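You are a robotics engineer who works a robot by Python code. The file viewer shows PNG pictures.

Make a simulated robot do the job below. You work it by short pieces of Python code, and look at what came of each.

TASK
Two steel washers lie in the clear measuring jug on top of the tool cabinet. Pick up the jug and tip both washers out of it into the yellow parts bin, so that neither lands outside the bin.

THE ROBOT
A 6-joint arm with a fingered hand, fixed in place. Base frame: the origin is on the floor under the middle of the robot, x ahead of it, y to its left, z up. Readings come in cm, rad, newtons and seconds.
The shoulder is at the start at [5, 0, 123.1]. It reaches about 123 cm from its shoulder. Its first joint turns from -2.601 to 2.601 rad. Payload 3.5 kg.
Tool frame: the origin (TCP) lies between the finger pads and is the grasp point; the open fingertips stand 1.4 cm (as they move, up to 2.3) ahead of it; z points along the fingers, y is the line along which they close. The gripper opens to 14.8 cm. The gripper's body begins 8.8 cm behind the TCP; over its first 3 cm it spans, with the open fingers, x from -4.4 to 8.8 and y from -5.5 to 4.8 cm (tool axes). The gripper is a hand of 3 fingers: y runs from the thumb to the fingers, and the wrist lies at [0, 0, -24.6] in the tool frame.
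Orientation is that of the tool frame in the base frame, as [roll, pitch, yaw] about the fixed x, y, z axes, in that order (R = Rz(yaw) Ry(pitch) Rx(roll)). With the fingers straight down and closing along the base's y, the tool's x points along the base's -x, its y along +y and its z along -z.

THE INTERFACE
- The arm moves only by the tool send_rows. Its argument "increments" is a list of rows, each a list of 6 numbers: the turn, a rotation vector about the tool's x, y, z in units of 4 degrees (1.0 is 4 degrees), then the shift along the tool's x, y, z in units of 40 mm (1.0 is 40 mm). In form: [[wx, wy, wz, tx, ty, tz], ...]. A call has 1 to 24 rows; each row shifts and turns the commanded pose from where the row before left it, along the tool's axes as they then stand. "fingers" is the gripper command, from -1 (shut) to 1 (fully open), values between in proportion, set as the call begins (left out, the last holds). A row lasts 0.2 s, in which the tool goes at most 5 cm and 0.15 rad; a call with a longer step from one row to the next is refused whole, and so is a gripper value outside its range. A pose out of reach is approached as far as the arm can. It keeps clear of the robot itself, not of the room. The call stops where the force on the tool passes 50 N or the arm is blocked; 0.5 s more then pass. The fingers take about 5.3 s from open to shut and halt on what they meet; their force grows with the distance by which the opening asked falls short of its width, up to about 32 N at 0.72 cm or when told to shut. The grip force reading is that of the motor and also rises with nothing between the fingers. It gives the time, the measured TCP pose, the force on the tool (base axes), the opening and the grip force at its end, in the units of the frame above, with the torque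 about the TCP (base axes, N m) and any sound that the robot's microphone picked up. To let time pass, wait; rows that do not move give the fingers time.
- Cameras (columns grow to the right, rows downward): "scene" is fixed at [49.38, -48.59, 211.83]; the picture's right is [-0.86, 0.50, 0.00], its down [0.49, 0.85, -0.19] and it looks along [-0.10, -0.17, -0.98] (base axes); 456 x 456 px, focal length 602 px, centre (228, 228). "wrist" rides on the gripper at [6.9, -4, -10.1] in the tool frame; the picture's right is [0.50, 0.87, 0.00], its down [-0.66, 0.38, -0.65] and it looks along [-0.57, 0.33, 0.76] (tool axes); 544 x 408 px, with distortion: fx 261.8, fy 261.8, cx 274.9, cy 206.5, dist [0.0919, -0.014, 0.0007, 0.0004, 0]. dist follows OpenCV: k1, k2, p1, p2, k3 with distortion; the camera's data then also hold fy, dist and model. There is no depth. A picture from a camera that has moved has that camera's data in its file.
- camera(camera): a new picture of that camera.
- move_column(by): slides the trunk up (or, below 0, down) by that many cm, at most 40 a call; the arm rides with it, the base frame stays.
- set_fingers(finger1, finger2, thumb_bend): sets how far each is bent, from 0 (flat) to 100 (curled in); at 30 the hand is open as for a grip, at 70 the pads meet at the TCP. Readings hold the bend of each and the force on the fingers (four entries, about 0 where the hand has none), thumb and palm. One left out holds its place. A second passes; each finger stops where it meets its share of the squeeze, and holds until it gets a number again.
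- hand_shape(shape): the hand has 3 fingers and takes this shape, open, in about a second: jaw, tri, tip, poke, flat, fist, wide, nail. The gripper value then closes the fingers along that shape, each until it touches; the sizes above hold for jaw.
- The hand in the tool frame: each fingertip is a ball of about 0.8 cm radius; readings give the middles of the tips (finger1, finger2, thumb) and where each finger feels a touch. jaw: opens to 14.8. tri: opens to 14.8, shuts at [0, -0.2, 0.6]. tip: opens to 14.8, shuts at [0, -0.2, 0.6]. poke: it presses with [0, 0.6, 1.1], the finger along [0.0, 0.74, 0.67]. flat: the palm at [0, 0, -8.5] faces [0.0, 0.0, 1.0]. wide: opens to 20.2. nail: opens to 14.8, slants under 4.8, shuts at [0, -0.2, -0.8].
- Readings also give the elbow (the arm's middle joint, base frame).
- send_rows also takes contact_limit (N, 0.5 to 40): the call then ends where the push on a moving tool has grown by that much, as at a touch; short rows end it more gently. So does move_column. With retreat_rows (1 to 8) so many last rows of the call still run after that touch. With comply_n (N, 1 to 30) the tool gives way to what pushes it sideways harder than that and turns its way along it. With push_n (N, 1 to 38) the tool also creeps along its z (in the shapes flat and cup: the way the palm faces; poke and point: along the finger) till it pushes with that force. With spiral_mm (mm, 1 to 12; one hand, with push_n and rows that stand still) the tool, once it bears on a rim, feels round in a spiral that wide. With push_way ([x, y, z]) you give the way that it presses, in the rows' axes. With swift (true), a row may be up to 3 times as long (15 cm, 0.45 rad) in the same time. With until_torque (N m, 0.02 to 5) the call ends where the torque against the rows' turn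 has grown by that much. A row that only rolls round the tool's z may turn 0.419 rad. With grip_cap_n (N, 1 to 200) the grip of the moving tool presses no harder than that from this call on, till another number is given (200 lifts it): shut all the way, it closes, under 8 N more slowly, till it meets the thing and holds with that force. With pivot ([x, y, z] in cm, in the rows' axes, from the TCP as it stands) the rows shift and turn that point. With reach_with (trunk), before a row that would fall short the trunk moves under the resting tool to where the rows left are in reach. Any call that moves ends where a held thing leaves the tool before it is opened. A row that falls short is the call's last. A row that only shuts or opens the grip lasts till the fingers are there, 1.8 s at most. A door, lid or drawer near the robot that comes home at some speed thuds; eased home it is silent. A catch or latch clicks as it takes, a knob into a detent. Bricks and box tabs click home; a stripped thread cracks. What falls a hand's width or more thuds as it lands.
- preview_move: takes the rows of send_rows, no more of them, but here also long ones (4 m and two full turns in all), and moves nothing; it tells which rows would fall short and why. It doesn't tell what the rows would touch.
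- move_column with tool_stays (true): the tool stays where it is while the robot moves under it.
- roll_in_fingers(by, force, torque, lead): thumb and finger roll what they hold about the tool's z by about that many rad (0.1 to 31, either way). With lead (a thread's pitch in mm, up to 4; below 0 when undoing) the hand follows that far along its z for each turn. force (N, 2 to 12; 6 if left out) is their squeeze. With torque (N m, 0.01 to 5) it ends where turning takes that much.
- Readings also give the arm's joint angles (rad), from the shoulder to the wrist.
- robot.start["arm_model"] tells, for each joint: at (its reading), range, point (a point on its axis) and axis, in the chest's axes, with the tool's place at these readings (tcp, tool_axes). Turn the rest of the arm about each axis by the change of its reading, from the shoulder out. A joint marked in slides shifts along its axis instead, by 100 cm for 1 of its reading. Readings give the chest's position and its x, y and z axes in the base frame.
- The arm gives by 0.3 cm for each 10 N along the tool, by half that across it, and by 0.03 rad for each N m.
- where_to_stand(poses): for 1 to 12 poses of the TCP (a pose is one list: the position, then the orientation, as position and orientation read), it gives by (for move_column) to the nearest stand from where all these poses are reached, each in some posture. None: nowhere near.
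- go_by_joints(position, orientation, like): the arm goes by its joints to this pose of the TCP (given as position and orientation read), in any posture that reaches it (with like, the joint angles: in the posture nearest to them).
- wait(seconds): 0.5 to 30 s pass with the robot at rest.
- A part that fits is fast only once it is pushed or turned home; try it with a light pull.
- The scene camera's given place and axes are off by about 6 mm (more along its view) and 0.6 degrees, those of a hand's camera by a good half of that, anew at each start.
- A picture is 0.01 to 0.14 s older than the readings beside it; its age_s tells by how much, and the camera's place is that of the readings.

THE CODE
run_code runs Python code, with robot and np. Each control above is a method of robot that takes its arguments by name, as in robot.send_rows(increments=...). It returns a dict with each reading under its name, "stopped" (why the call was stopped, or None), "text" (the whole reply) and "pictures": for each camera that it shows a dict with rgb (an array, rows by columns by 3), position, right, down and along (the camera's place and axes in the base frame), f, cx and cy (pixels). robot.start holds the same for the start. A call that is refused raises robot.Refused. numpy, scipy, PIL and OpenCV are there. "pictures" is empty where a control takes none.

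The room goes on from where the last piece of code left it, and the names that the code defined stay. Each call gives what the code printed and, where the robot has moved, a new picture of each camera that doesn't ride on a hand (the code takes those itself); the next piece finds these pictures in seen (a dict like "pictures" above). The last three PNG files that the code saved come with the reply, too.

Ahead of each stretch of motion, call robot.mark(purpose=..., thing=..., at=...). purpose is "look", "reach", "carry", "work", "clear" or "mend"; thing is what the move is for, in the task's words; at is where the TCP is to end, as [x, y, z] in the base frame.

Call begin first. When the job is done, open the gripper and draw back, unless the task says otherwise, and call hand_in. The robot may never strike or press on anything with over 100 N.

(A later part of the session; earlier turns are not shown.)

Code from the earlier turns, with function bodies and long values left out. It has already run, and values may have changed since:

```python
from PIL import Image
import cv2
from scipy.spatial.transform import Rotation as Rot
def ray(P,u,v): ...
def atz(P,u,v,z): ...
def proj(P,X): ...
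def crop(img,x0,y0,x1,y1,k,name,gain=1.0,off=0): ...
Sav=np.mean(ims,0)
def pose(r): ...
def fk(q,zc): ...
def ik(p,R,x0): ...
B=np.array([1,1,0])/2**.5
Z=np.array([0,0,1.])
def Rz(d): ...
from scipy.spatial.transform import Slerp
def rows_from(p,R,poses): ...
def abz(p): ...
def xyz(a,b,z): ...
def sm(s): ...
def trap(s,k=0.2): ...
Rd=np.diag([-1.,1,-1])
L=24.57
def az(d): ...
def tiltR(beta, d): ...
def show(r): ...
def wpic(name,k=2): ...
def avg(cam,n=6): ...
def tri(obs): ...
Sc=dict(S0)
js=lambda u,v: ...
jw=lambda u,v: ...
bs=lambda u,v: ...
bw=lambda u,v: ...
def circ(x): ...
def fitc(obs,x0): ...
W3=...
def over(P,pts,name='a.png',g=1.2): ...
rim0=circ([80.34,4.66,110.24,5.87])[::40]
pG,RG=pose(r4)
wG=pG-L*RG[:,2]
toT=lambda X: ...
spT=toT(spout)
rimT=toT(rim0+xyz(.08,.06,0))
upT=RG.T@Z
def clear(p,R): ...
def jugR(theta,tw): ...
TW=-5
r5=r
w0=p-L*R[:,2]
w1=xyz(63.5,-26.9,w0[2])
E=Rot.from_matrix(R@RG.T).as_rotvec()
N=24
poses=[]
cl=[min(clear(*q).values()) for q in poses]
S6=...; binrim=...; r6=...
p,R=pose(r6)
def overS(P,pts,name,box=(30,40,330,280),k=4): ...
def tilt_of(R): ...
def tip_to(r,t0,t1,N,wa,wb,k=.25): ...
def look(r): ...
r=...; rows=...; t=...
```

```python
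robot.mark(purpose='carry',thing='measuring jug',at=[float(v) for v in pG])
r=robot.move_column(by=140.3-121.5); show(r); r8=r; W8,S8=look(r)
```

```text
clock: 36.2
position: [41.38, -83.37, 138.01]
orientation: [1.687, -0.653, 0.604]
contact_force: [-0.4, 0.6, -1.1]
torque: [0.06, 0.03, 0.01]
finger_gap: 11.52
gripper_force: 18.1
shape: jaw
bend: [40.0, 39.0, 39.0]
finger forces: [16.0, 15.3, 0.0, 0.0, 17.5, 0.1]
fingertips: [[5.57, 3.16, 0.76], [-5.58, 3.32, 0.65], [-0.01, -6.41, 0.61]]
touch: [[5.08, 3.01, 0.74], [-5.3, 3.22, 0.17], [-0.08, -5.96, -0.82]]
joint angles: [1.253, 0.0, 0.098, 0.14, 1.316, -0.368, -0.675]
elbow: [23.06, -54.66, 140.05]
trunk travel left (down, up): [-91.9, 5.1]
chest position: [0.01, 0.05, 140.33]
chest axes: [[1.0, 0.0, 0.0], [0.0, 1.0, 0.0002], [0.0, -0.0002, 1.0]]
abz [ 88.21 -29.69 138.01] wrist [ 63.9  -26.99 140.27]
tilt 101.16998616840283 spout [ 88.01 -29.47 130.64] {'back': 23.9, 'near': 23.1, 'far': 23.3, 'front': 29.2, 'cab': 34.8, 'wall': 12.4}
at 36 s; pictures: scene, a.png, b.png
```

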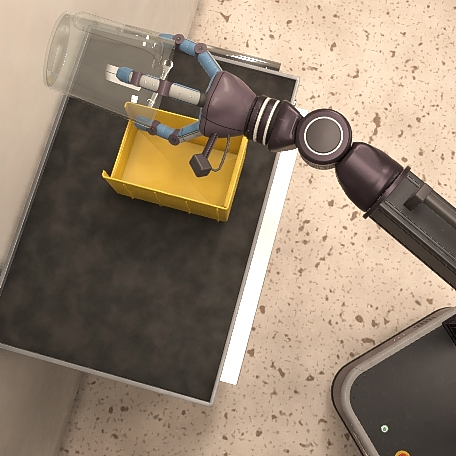

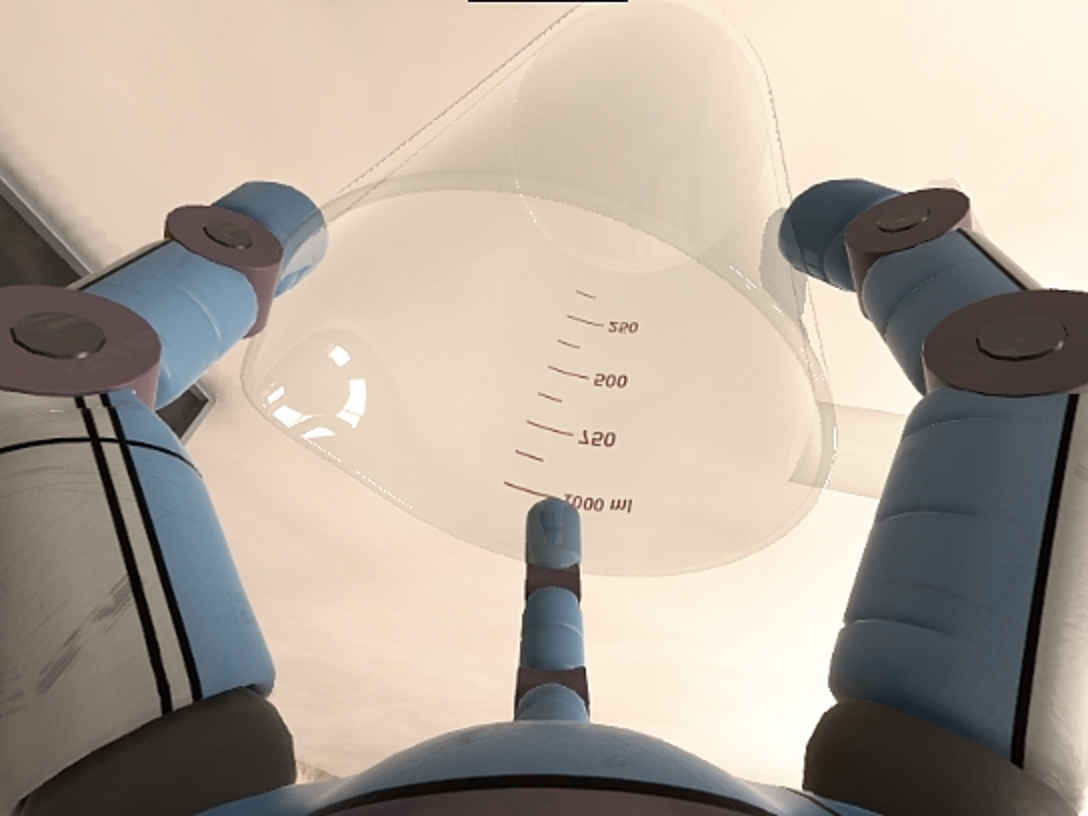

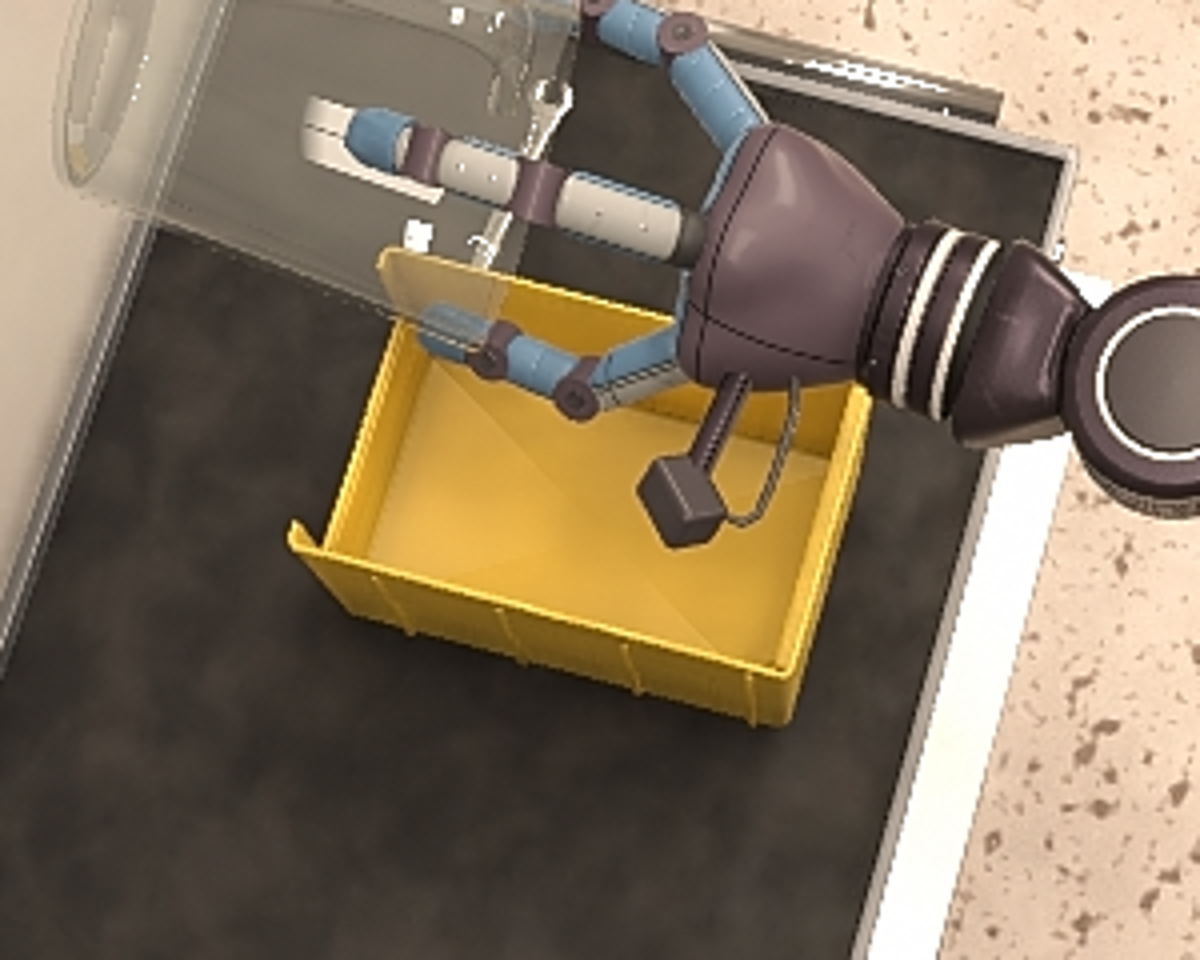

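```python
p,R=pose(r8); w0=p-L*R[:,2]; w1=wG.copy()+xyz(-.1,-.3,0); w1[2]=w0[2]
t0=tilt_of(R); E=Rot.from_matrix(R@jugR(t0,TW).T).as_rotvec()
N=24; poses=[]
for i in range(1,N+1):
    s=1-trap(i/N,.25); Q=Rot.from_rotvec(E*s).as_matrix()@jugR(t0*s,TW*s)
    poses.append((w1+(w0-w1)*s**1.1+L*Q[:,2],Q))
cl=[min(clear(*q).values()) for q in poses]; print(cl)
rows=rows_from(p,R,poses)
t=robot.preview_move(increments=rows)['text']; print(t)
if t.startswith('every') and min(cl)>2.5:
    r=robot.send_rows(increments=rows); show(r); r9=r; W9,S9=look(r)
    crop(S9['rgb'],90,85,260,235,6,'b.png')
```

```text
[12.3, 12.1, 11.7, 11.4, 11.0, 10.1, 9.5, 9.2, 8.8, 7.0, 6.3, 6.7, 8.0, 9.3, 8.1, 7.2, 6.7, 6.6, 6.8, 7.1, 7.6, 7.9, 8.2, 8.3]
would fall short: row 16, 19, 21 (row 16: the arm can't take that pose from this posture; short by 2.2 cm and 0.105 rad; another posture of the arm reaches the last pose; with reach_with the robot looks for a place from which the rows are in reach)
fingertips at the last pose, as now bent (base frame): [[65.6, -55.4, 114.4], [55.3, -58.1, 117.4], [58.7, -47.4, 117.4]]
at 36 s; pictures: scene
```

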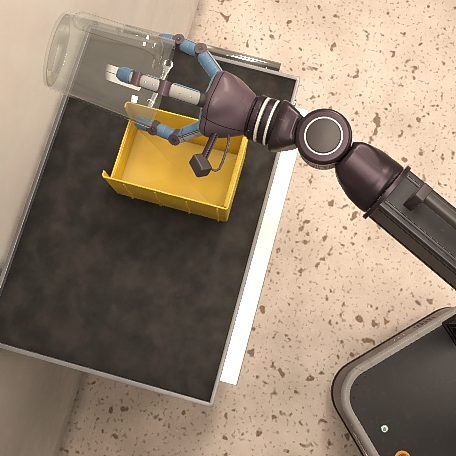

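```python
ok=None
for k,e in [(.2,1.1),(.15,1.1),(.2,1.0),(.15,1.0),(.1,1.1),(.25,1.15),(.25,1.0),(.2,1.2),(.1,1.0)]:
    poses=[]
    for i in range(1,N+1):
        s=max(0,1-trap(i/N,k)); Q=Rot.from_rotvec(E*s).as_matrix()@jugR(t0*s,TW*s)
        poses.append((w1+(w0-w1)*s**e+L*Q[:,2],Q))
    c=min(min(clear(*q).values()) for q in poses); rows=rows_from(p,R,poses)
    t=robot.preview_move(increments=rows)['text']; print(k,e,c,t[:150])
    if t.startswith('every') and c>2.5: ok=rows; break
if ok:
    r=robot.send_rows(increments=ok); show(r); r9=r; W9,S9=look(r)
    crop(S9['rgb'],90,85,260,235,6,'b.png')
```

```text
0.2 1.1 6.3 would fall short: row 16 (row 16: the arm can't take that pose from this posture; short by 1.0 cm and 0.052 rad; another posture of the arm reaches th
0.15 1.1 6.3 would fall short: row 16 (row 16: the arm can't take that pose from this posture; short by 0.9 cm and 0.052 rad; another posture of the arm reaches th
0.2 1.0 5.4 would fall short: row 16 (row 16: the arm can't take that pose from this posture; short by 1.0 cm and 0.052 rad; another posture of the arm reaches th
0.15 1.0 5.4 would fall short: row 16 (row 16: the arm can't take that pose from this posture; short by 0.9 cm and 0.052 rad; another posture of the arm reaches th
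0.1 1.1 6.3 would fall short: row 16 (row 16: the arm can't take that pose from this posture; short by 0.9 cm and 0.035 rad; another posture of the arm reaches th
0.25 1.15 6.6 would fall short: row 16, 19 (row 16: the arm can't take that pose from this posture; short by 2.1 cm and 0.105 rad; another posture of the arm reache
0.25 1.0 5.4 would fall short: row 16, 19, 21 (row 16: the arm can't take that pose from this posture; short by 2.2 cm and 0.105 rad; another posture of the arm re
0.2 1.2 6.6 would fall short: row 16 (row 16: the arm can't take that pose from this posture; short by 1.0 cm and 0.052 rad; another posture of the arm reaches th
0.1 1.0 5.4 would fall short: row 16 (row 16: the arm can't take that pose from this posture; short by 0.9 cm and 0.035 rad; another posture of the arm reaches th
at 36 s; pictures: scene
```

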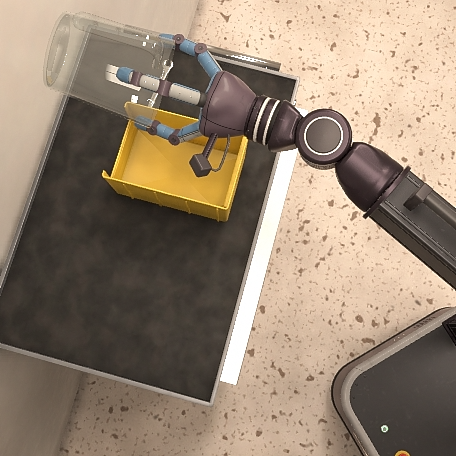

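```python
good=[]
for dz in (-.3,-.2,-.1,0,.1,.2,.3):
    poses=[]
    for i in range(1,N+1):
        s=max(0,1-trap(i/N,.2)); Q=Rot.from_rotvec(E*s).as_matrix()@jugR(t0*s,TW*s)
        poses.append((w1+(w0-w1)*s**1.1+L*Q[:,2]+Z*dz*(1-s),Q))
    rows=rows_from(p,R,poses)
    t=robot.preview_move(increments=rows)['text']; print(dz,t[:130])
    if t.startswith('every'): good.append(rows)
if good:
    r=robot.send_rows(increments=good[len(good)//2]); show(r); r9=r; W9,S9=look(r)
    crop(S9['rgb'],90,85,260,235,6,'b.png')
```

```text
-0.3 every row is in reach
fingertips at the last pose, as now bent (base frame): [[65.7, -55.4, 114.1], [55.3, -58.0, 117.1], [58.7, -
-0.2 every row is in reach
fingertips at the last pose, as now bent (base frame): [[65.7, -55.4, 114.2], [55.3, -58.0, 117.2], [58.7, -
-0.1 every row is in reach
fingertips at the last pose, as now bent (base frame): [[65.7, -55.4, 114.3], [55.3, -58.0, 117.3], [58.7, -
0 would fall short: row 16 (row 16: the arm can't take that pose from this posture; short by 1.0 cm and 0.052 rad; another posture o
0.1 would fall short: row 15, 17, 19, 21 (row 15: the arm can't take that pose from this posture; short by 2.2 cm and 0.087 rad; no cl
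0.2 would fall short: row 14, 18, 21 (row 14: the arm can't take that pose from this posture; short by 1.1 cm and 0.052 rad; no clear 
0.3 would fall short: row 14, 16, 18, 20, 21 (row 14: the arm can't take that pose from this posture; short by 2.2 cm and 0.087 rad; n
clock: 40.0
position: [58.27, -64.88, 116.9]
orientation: [2.85, -0.048, 0.16]
contact_force: [0.3, 1.4, -0.6]
torque: [0.05, 0.02, -0.02]
finger_gap: 11.53
gripper_force: 18.0
shape: jaw
bend: [39.0, 39.0, 39.0]
finger forces: [16.6, 15.4, 0.0, 0.0, 17.5, 0.0]
fingertips: [[5.65, 3.16, 0.58], [-5.55, 3.41, 0.63], [-0.05, -6.3, 0.65]]
touch: [[5.21, 3.06, 0.83], [-5.15, 3.25, 0.16], [0.01, -6.01, -0.86]]
joint angles: [0.85, 0.0, 0.147, 0.185, -0.119, -1.299, 0.583]
elbow: [49.33, -50.62, 140.55]
out of reach, approached as far as the arm can: row 16 (row 16: the arm can't take that pose from this posture; short by 0.9 cm and 0.035 rad)
joints allow a turn about the tool's z of: [2.443, -3.491]
trunk travel left (down, up): [-91.9, 5.1]
chest position: [-0.03, 0.05, 140.41]
chest axes: [[1.0, 0.0, 0.0], [0.0, 1.0, 0.0001], [0.0, -0.0001, 1.0]]
abz [ 87.08  -4.67 116.9 ] wrist [ 80.69  -1.45 140.41]
tilt 31.323398316721853 spout [ 80.1   -4.84 114.55] {'back': 15.4, 'near': 12.3, 'far': 25.5, 'front': 13.5, 'cab': 7.8, 'wall': 13.7}
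at 40 s; pictures: scene, a.png, b.png
```

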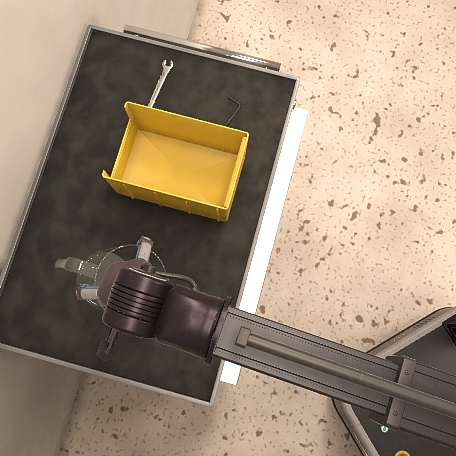

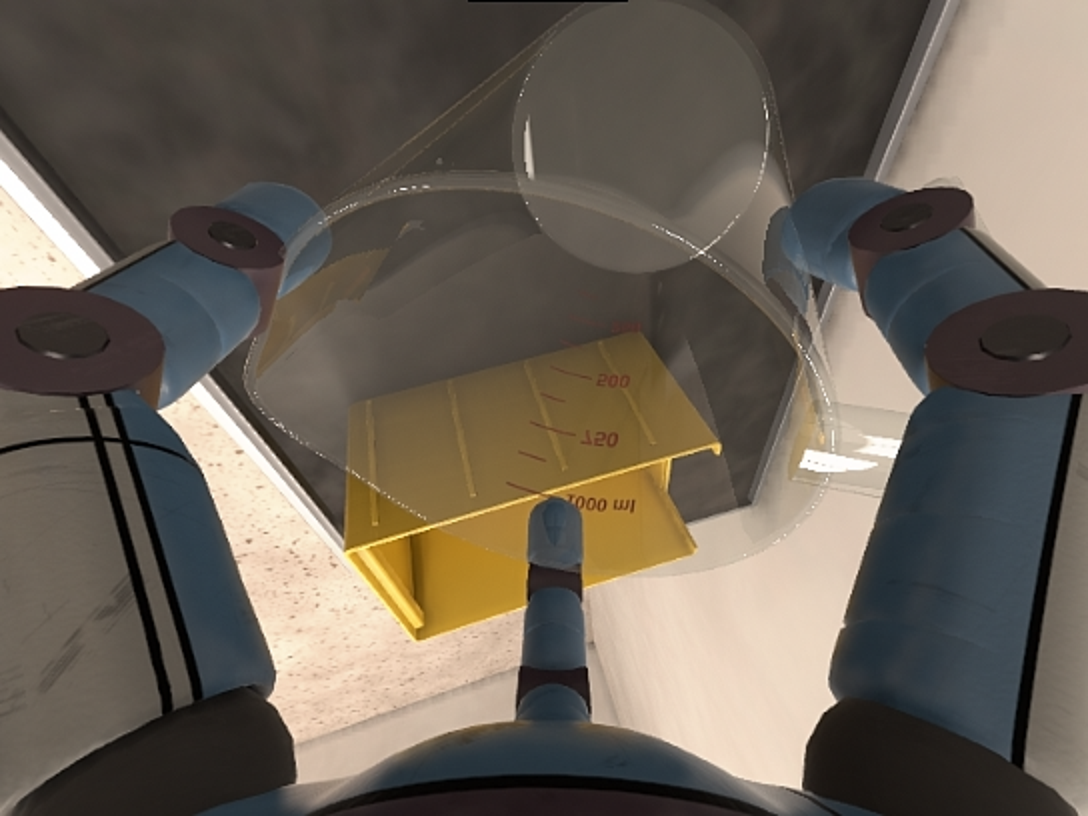

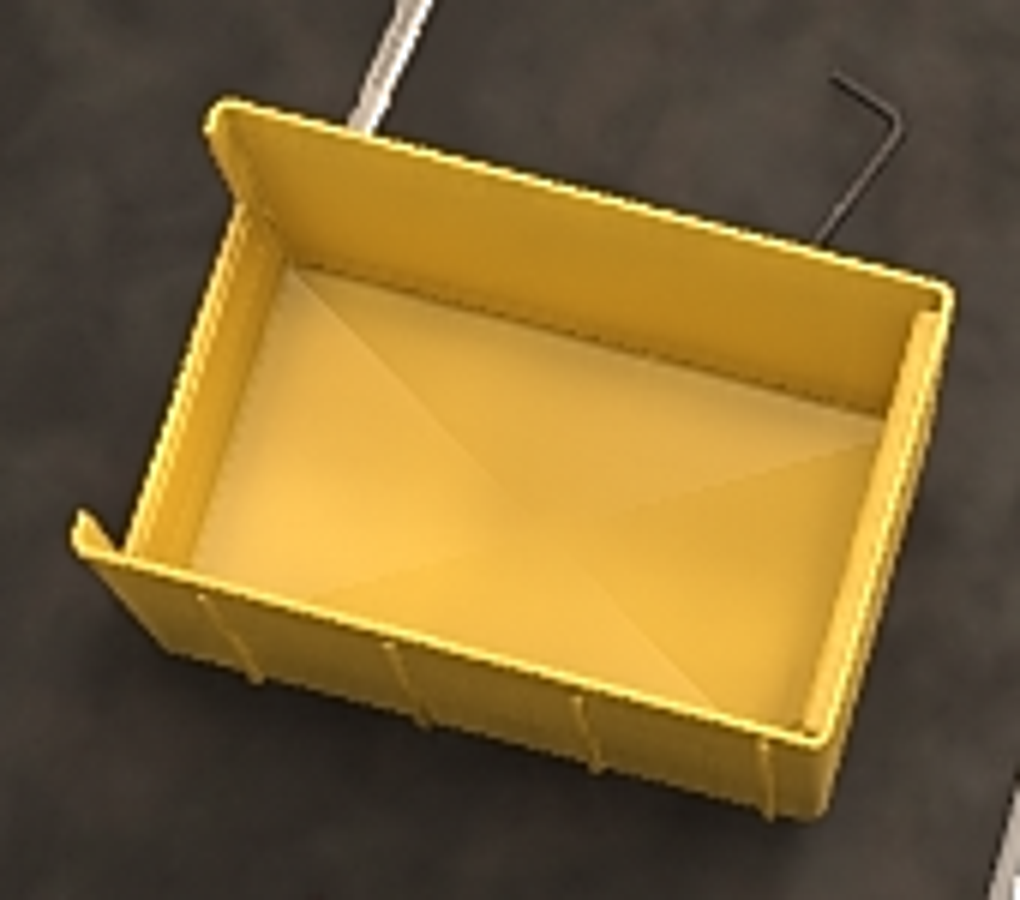

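```python
S9=avg('scene',16)
a=S9['rgb']; b=Sav
g=np.median(a[0:250,320:450]/b[0:250,320:450]); print(g)
d=np.abs(a/g-b)
crop(d,0,0,456,456,3,'a.png',8,0)
x0,y0,x1,y1=150,170,250,230
im=np.concatenate([b[y0:y1,x0:x1],a[y0:y1,x0:x1]],0); crop(im,0,0,100,120,10,'b.png')
```

```text
1.0
at 40 s; pictures: a.png, b.png
```

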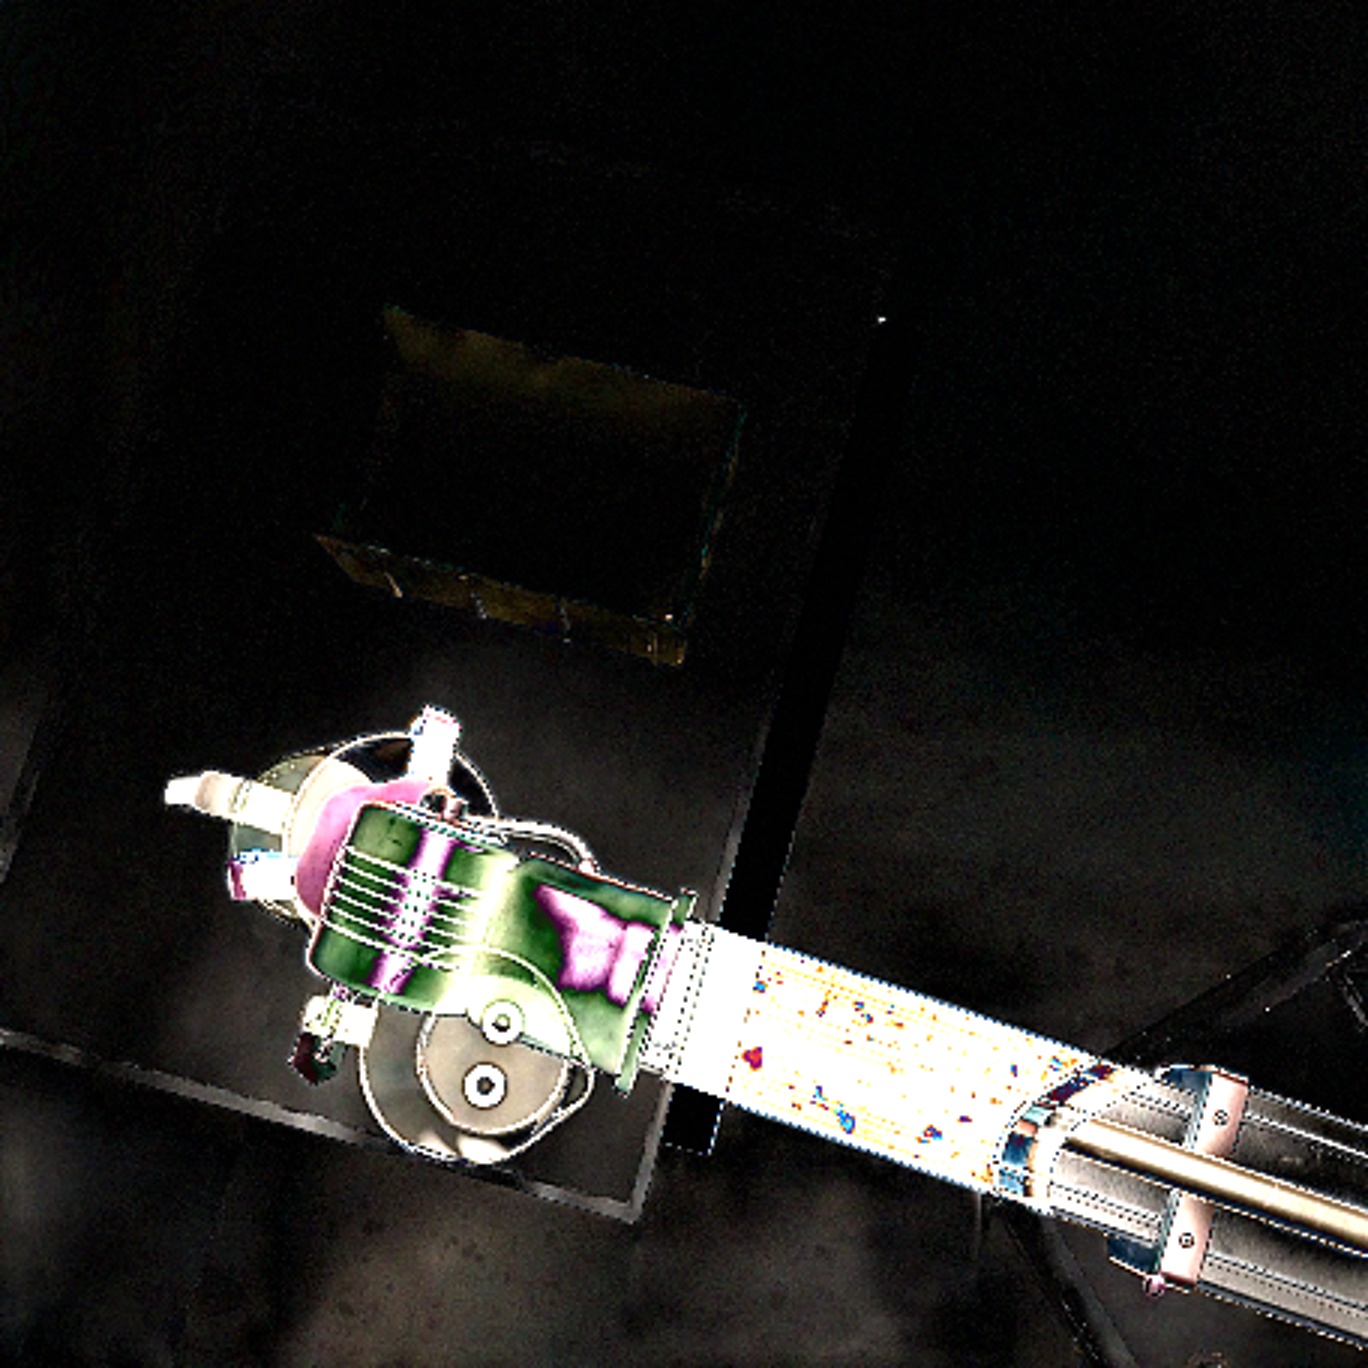

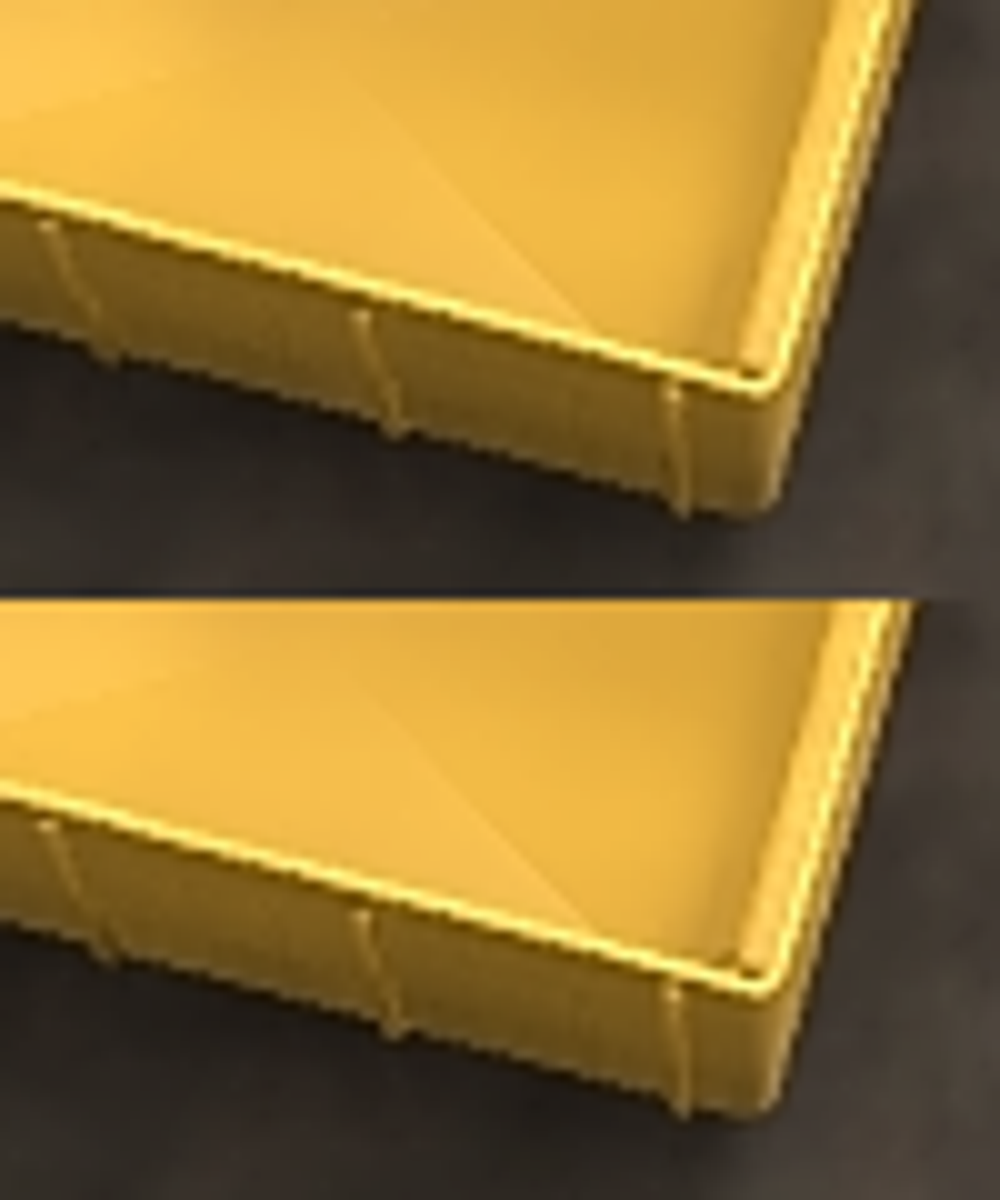

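```python
import re
p,R=pose(r9); w0=p-L*R[:,2]; w1=wG.copy()+xyz(-.1,-.3,0); w1[2]=w0[2]
sl=Slerp([0,1],Rot.from_matrix([R,RG])); N=10; good=[]
for dz in np.arange(-.4,.41,.1):
    poses=[]
    for i in range(1,N+1):
        s=min(1,trap(i/N,.25)); Q=sl(s).as_matrix(); poses.append((w0+(w1-w0)*s+L*Q[:,2]+Z*dz*s,Q))
    rows=rows_from(p,R,poses)
    t=robot.preview_move(increments=rows)['text']; print(round(dz,1),t[:40],t[-70:])
    if t.startswith('every'): good.append(rows)
print(min(min(clear(*q).values()) for q in poses),[pG+RG@np.array(f) for f in r9['fingertips']])
if good:
    r=robot.send_rows(increments=good[len(good)//2]); show(r); r10=r; W10,S10=look(r)
```

```text
-0.4 would fall short: row 9 (row 9: the arm  e): [[65.5, -55.5, 114.2], [55.1, -58.3, 117.1], [58.4, -47.6, 117.1]]
-0.3 every row is in reach
fingertips at the  e): [[65.5, -55.5, 114.3], [55.1, -58.3, 117.2], [58.4, -47.6, 117.2]]
-0.2 every row is in reach
fingertips at the  e): [[65.5, -55.5, 114.4], [55.1, -58.3, 117.3], [58.4, -47.6, 117.3]]
-0.1 every row is in reach
fingertips at the  e): [[65.5, -55.5, 114.5], [55.1, -58.3, 117.4], [58.4, -47.6, 117.4]]
-0.0 every row is in reach
fingertips at the  e): [[65.5, -55.5, 114.6], [55.1, -58.3, 117.5], [58.4, -47.6, 117.5]]
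0.1 every row is in reach
fingertips at the  e): [[65.5, -55.5, 114.7], [55.1, -58.3, 117.6], [58.4, -47.6, 117.6]]
0.2 would fall short: row 7 (row 7: the arm  e): [[65.5, -55.5, 114.8], [55.1, -58.3, 117.7], [58.4, -47.6, 117.7]]
0.3 would fall short: row 6, 8 (row 6: the a e): [[65.5, -55.5, 114.9], [55.1, -58.3, 117.8], [58.4, -47.6, 117.8]]
0.4 would fall short: row 4, 8 (row 4: the a e): [[65.5, -55.5, 115.0], [55.1, -58.3, 117.9], [58.4, -47.6, 117.9]]
6.9 [array([ 66.05, -55.1 , 106.05]), array([ 55.6 , -57.93, 108.91]), array([ 58.84, -47.25, 108.95])]
clock: 43.4
position: [59.79, -53.64, 117.05]
orientation: [-2.987, 0.263, 0.242]
contact_force: [0.5, -0.6, -0.7]
torque: [0.03, 0.0, 0.01]
finger_gap: 11.55
gripper_force: 18.4
shape: jaw
bend: [39.0, 39.0, 39.0]
finger forces: [16.1, 16.0, 0.1, 0.0, 16.9, 0.1]
fingertips: [[5.65, 3.16, 0.58], [-5.55, 3.41, 0.63], [-0.05, -6.3, 0.65]]
touch: [[5.21, 3.09, 0.73], [-5.22, 3.18, 0.21], [0.07, -5.99, -0.99]]
joint angles: [0.735, 0.0, 0.178, 0.215, -0.133, -1.845, 0.599]
elbow: [59.09, -49.11, 140.46]
joints allow a turn about the tool's z of: [2.269, -3.491]
trunk travel left (down, up): [-91.9, 5.1]
chest position: [0.01, -0.01, 140.38]
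chest axes: [[1.0, 0.0, -0.0001], [0.0, 1.0, 0.0001], [0.0001, -0.0001, 1.0]]
abz [ 80.21   4.35 117.05] wrist [ 86.71   7.79 140.49]
tilt 0.373696679659763 spout [ 73.02   3.95 118.62] {'back': 20.9, 'near': 20.8, 'far': 34.3, 'front': 26.7, 'cab': 8.4, 'wall': 21.4}
at 43 s; pictures: scene, a.png, b.png
```

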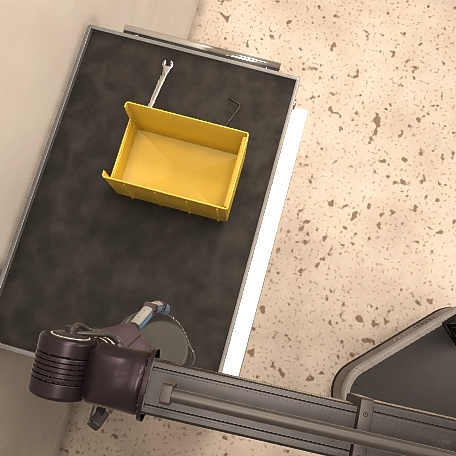

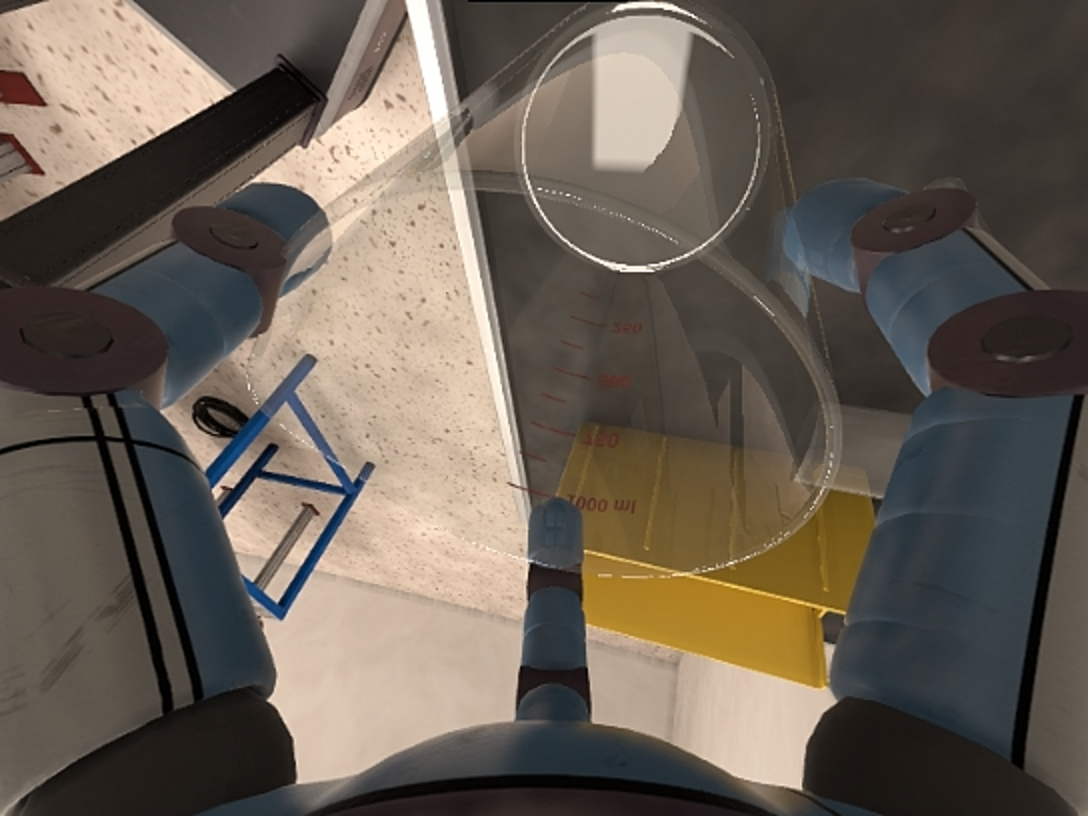

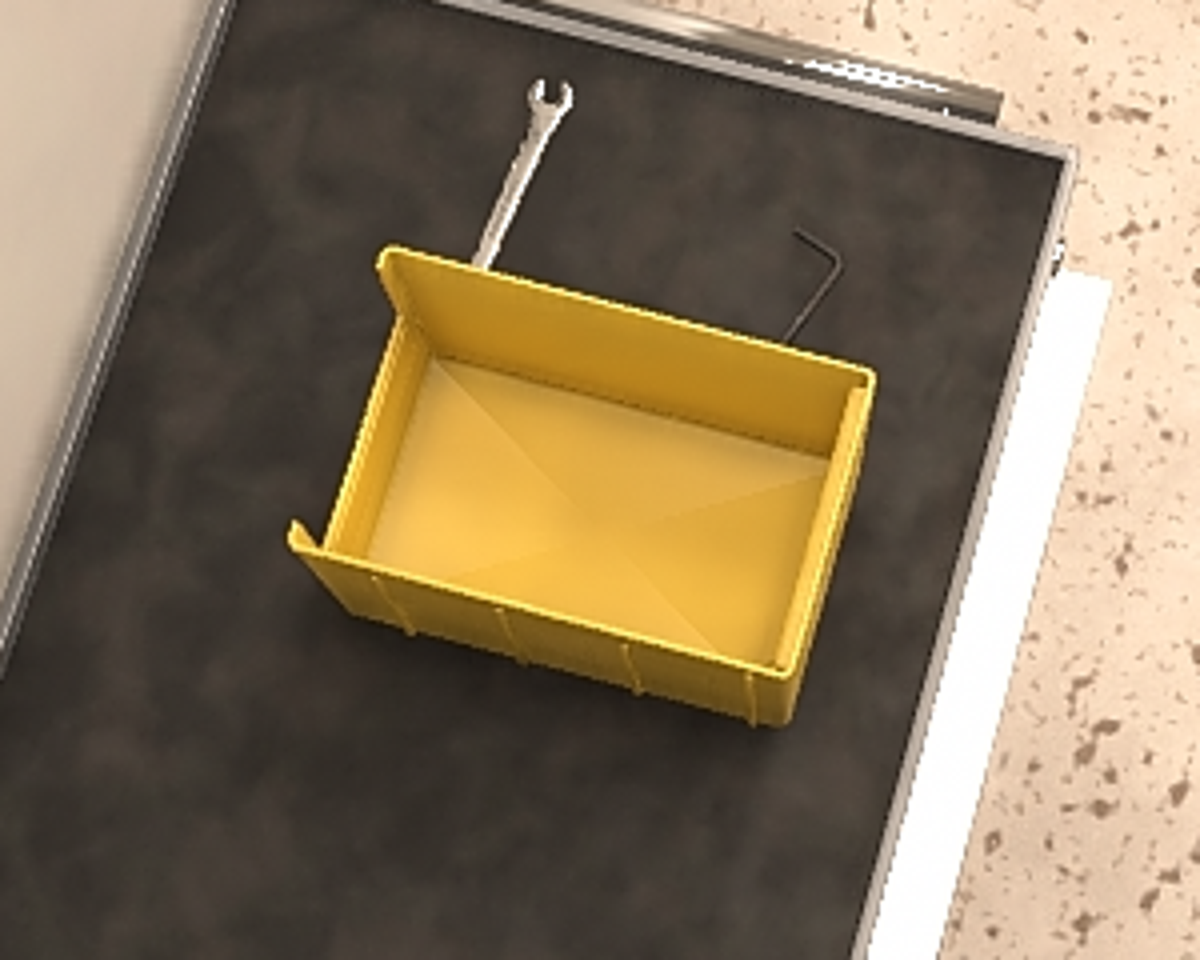

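```python
r=robot.move_column(by=-8.7,contact_limit=4); show(r); r11=r
print(robot.wait(seconds=.5)['text'].split('\n')[3:6])
```

```text
clock: 49.4
position: [59.83, -53.71, 108.51]
orientation: [-2.987, 0.261, 0.242]
contact_force: [-0.6, 0.5, -1.7]
torque: [0.03, -0.03, -0.02]
finger_gap: 11.55
gripper_force: 18.1
shape: jaw
bend: [39.0, 39.0, 39.0]
finger forces: [15.8, 16.3, 0.0, 0.0, 16.8, 0.1]
fingertips: [[5.59, 3.26, 0.55], [-5.55, 3.41, 0.63], [-0.05, -6.3, 0.65]]
touch: [[5.16, 3.1, 0.68], [-5.16, 3.25, 0.17], [-0.08, -5.94, -0.67]]
joint angles: [0.735, 0.0, 0.178, 0.215, -0.131, -1.845, 0.599]
elbow: [59.47, -48.88, 132.11]
trunk travel left (down, up): [-83.4, 13.6]
chest position: [0.0, -0.13, 131.91]
chest axes: [[1.0, 0.0, -0.0002], [0.0, 1.0, 0.0002], [0.0002, -0.0002, 1.0]]
stopped: the force on the tool changed by as much as was asked; the commanded pose is now the measured one
abz [ 80.28   4.33 108.51] wrist [ 86.76   7.73 131.96]
['contact_force: [0.5, -0.4, -1.4]', 'mean force: [0.08, 0.09, -1.48]', 'torque: [0.02, 0.0, -0.02]']
at 50 s; pictures: scene
```

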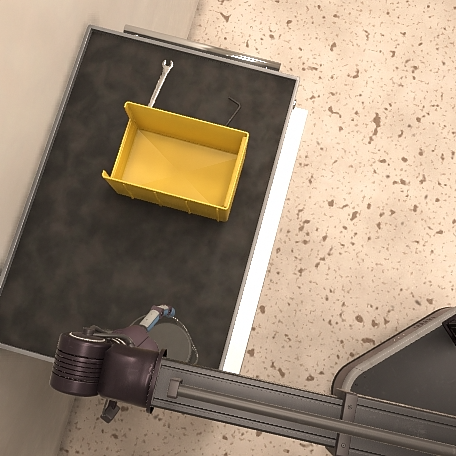

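```python
p,R=pose(r11)
robot.mark(purpose='clear',thing='measuring jug',at=[float(v) for v in p+9.5*Z])
r=robot.send_rows(increments=[[0]*6],fingers=1); print(r['finger_gap'],r['finger forces'],r['stopped'], 'heard' in r['text'])
assert r['finger_gap']>14.3
r=robot.move_column(by=9.5); show(r); r12=r
W12=avg('wrist',3); over(W12,rim0,'c.png')
p,R=pose(r); w0=p-L*R[:,2]
Rl=tiltR(8,135)@Rz(-45-210)@Rd; w1=xyz(83,-27,w0[2])
sl=Slerp([0,1],Rot.from_matrix([R,Rl])); N=16; good=[]
for dz in np.arange(-.5,.51,.1):
    poses=[]
    for i in range(1,N+1):
        s=min(1,trap(i/N,.2)); Q=sl(s).as_matrix(); poses.append((w0+(w1-w0)*s+L*Q[:,2]+Z*dz*s,Q))
    rows=rows_from(p,R,poses)
    t=robot.preview_move(increments=rows)['text']; print(round(dz,1),t[:40])
    if t.startswith('every'): good.append(rows)
low=min((q+np.array(r['fingertips'])@Q.T)[:,2].min() for q,Q in poses); print(low)
if good and low>113 and r['stopped'] is None:
    robot.mark(purpose='look',thing='washers in the yellow parts bin',at=[float(v) for v in poses[-1][0]])
    r=robot.send_rows(increments=good[len(good)//2]); show(r); r13=r
    W13=avg('wrist',4); crop(W13['rgb'],0,0,544,408,2,'a.png')
```

```text
14.77 [0.0, 0.1, 0.1, 0.0, 0.0, 0.0] None False
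clock: 53.1
position: [59.73, -53.65, 118.09]
orientation: [-2.989, 0.262, 0.241]
contact_force: [0.1, -0.7, 0.4]
torque: [-0.02, -0.01, -0.02]
finger_gap: 14.78
gripper_force: 0.0
shape: jaw
bend: [29.0, 30.0, 30.0]
finger forces: [0.0, 0.1, 0.1, 0.0, 0.1, 0.0]
fingertips: [[7.13, 4.1, 0.63], [-7.08, 4.08, 0.57], [-0.05, -8.2, 0.59]]
joint angles: [0.735, 0.0, 0.178, 0.215, -0.133, -1.845, 0.599]
elbow: [59.25, -49.0, 141.4]
trunk travel left (down, up): [-92.9, 4.1]
chest position: [-0.09, -0.08, 141.61]
chest axes: [[1.0, 0.0, 0.0002], [0.0, 1.0, 0.0], [-0.0002, 0.0, 1.0]]
abz [ 80.17   4.3  118.09] wrist [ 86.62   7.75 141.55]
-0.5 would fall short: row 6 (row 6: the arm 
-0.4 would fall short: row 9 (row 9: the arm 
-0.3 every row is in reach
fingertips at the 
-0.2 every row is in reach
fingertips at the 
-0.1 every row is in reach
fingertips at the 
-0.0 every row is in reach
fingertips at the 
0.1 would fall short: row 14 (row 14: the ar
0.2 would fall short: row 13 (row 13: the ar
0.3 would fall short: row 12 (row 12: the ar
0.4 would fall short: row 11, 14 (row 11: th
0.5 would fall short: row 10, 13 (row 10: th
115.04812548761927
clock: 56.2
position: [44.04, -77.36, 117.04]
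orientation: [-3.09, -0.081, -1.191]
contact_force: [0.2, -0.6, -0.5]
torque: [0.02, 0.04, 0.04]
finger_gap: 14.78
gripper_force: 0.0
shape: jaw
bend: [29.0, 30.0, 30.0]
finger forces: [0.1, 0.1, 0.1, 0.1, 0.0, 0.0]
fingertips: [[7.13, 4.1, 0.63], [-7.08, 4.08, 0.57], [-0.05, -8.2, 0.59]]
joint angles: [1.117, 0.0, 0.185, 0.22, 0.049, -1.484, 1.639]
elbow: [37.9, -67.15, 141.24]
out of reach, approached as far as the arm can: row 14 (row 14: the arm can't take that pose from this posture; short by 1.2 cm and 0.052 rad)
joints allow a turn about the tool's z of: [1.222, -4.538]
trunk travel left (down, up): [-92.9, 4.1]
chest position: [-0.01, -0.0, 141.43]
chest axes: [[1.0, 0.0, -0.0001], [0.0, 1.0, 0.0001], [0.0001, -0.0001, 1.0]]
abz [ 85.84 -23.56 117.04] wrist [ 83.52 -23.94 141.5 ]
at 56 s; pictures: scene, c.png, a.png
```

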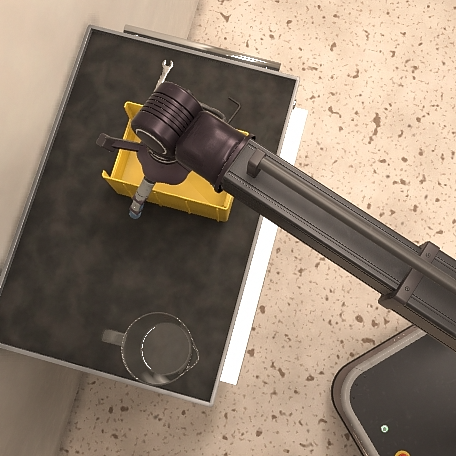

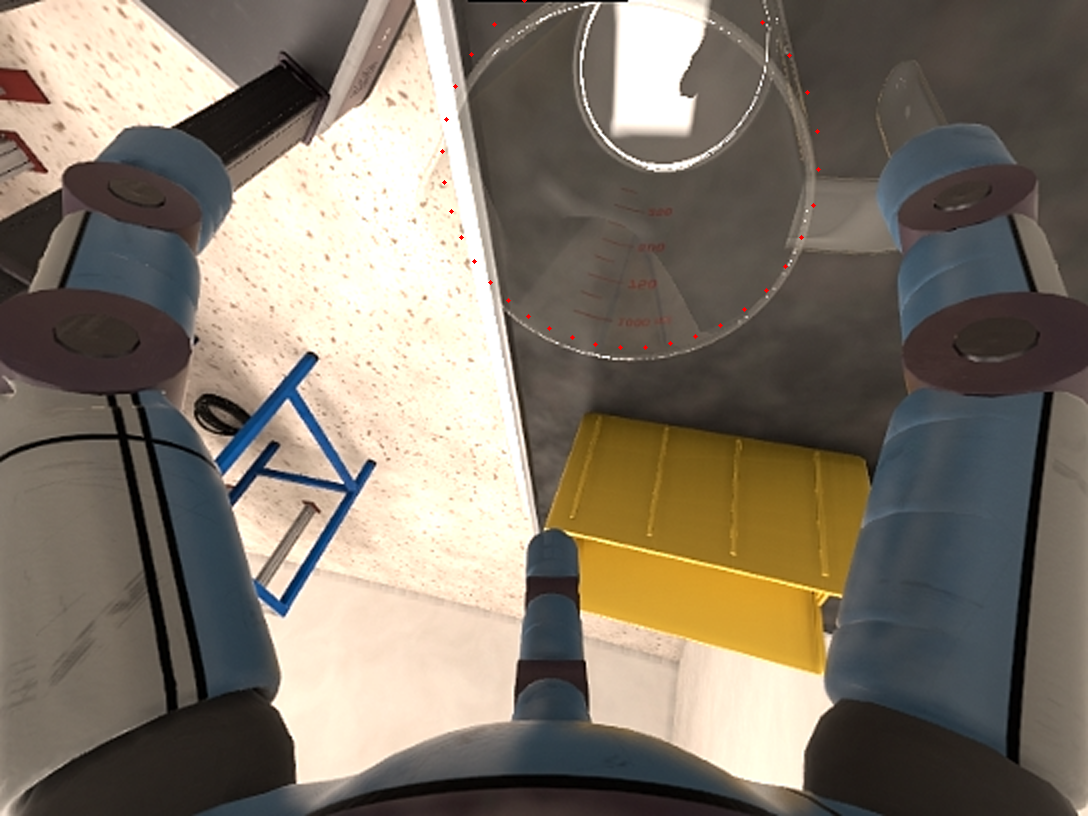

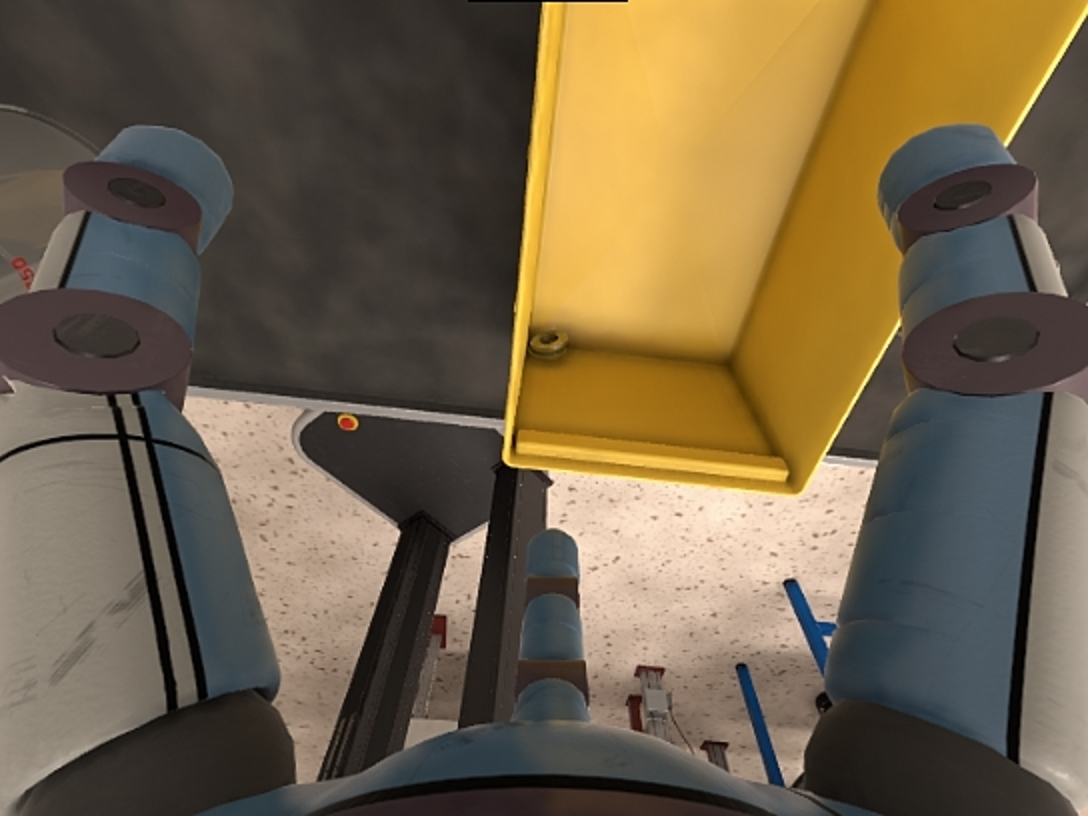

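```python
W13=avg('wrist',16)
a=W13['rgb'][152:192,254:294]
Image.fromarray(np.clip(a*1.5,0,255).astype(np.uint8)).resize((1000,1000),Image.LANCZOS).save('a.png')
bl=a[...,2]; Image.fromarray(np.clip(bl*4,0,255).astype(np.uint8)).resize((1000,1000),Image.LANCZOS).save('b.png')
crop(W3['rgb'],290,20,350,130,8,'c.png')
print(abz(W13['position']),abz(atz(W13,274,171,96.6)),abz(atz(W13,264,171,96.6)),abz(atz(W13,284,171,96.6)),abz(atz(W13,274,164,96.6)),abz(atz(W13,274,180,96.6)),abz(atz(W13,290,0,96.3)))
```

```text
[ 92.62 -22.95 127.77] [ 76.51 -24.64  96.6 ] [ 76.34 -23.33  96.6 ] [ 76.67 -25.96  96.6 ] [ 77.52 -24.52  96.6 ] [ 75.16 -24.81  96.6 ] [ 93.77 -24.03  96.3 ]
at 56 s; pictures: a.png, b.png, c.png
```

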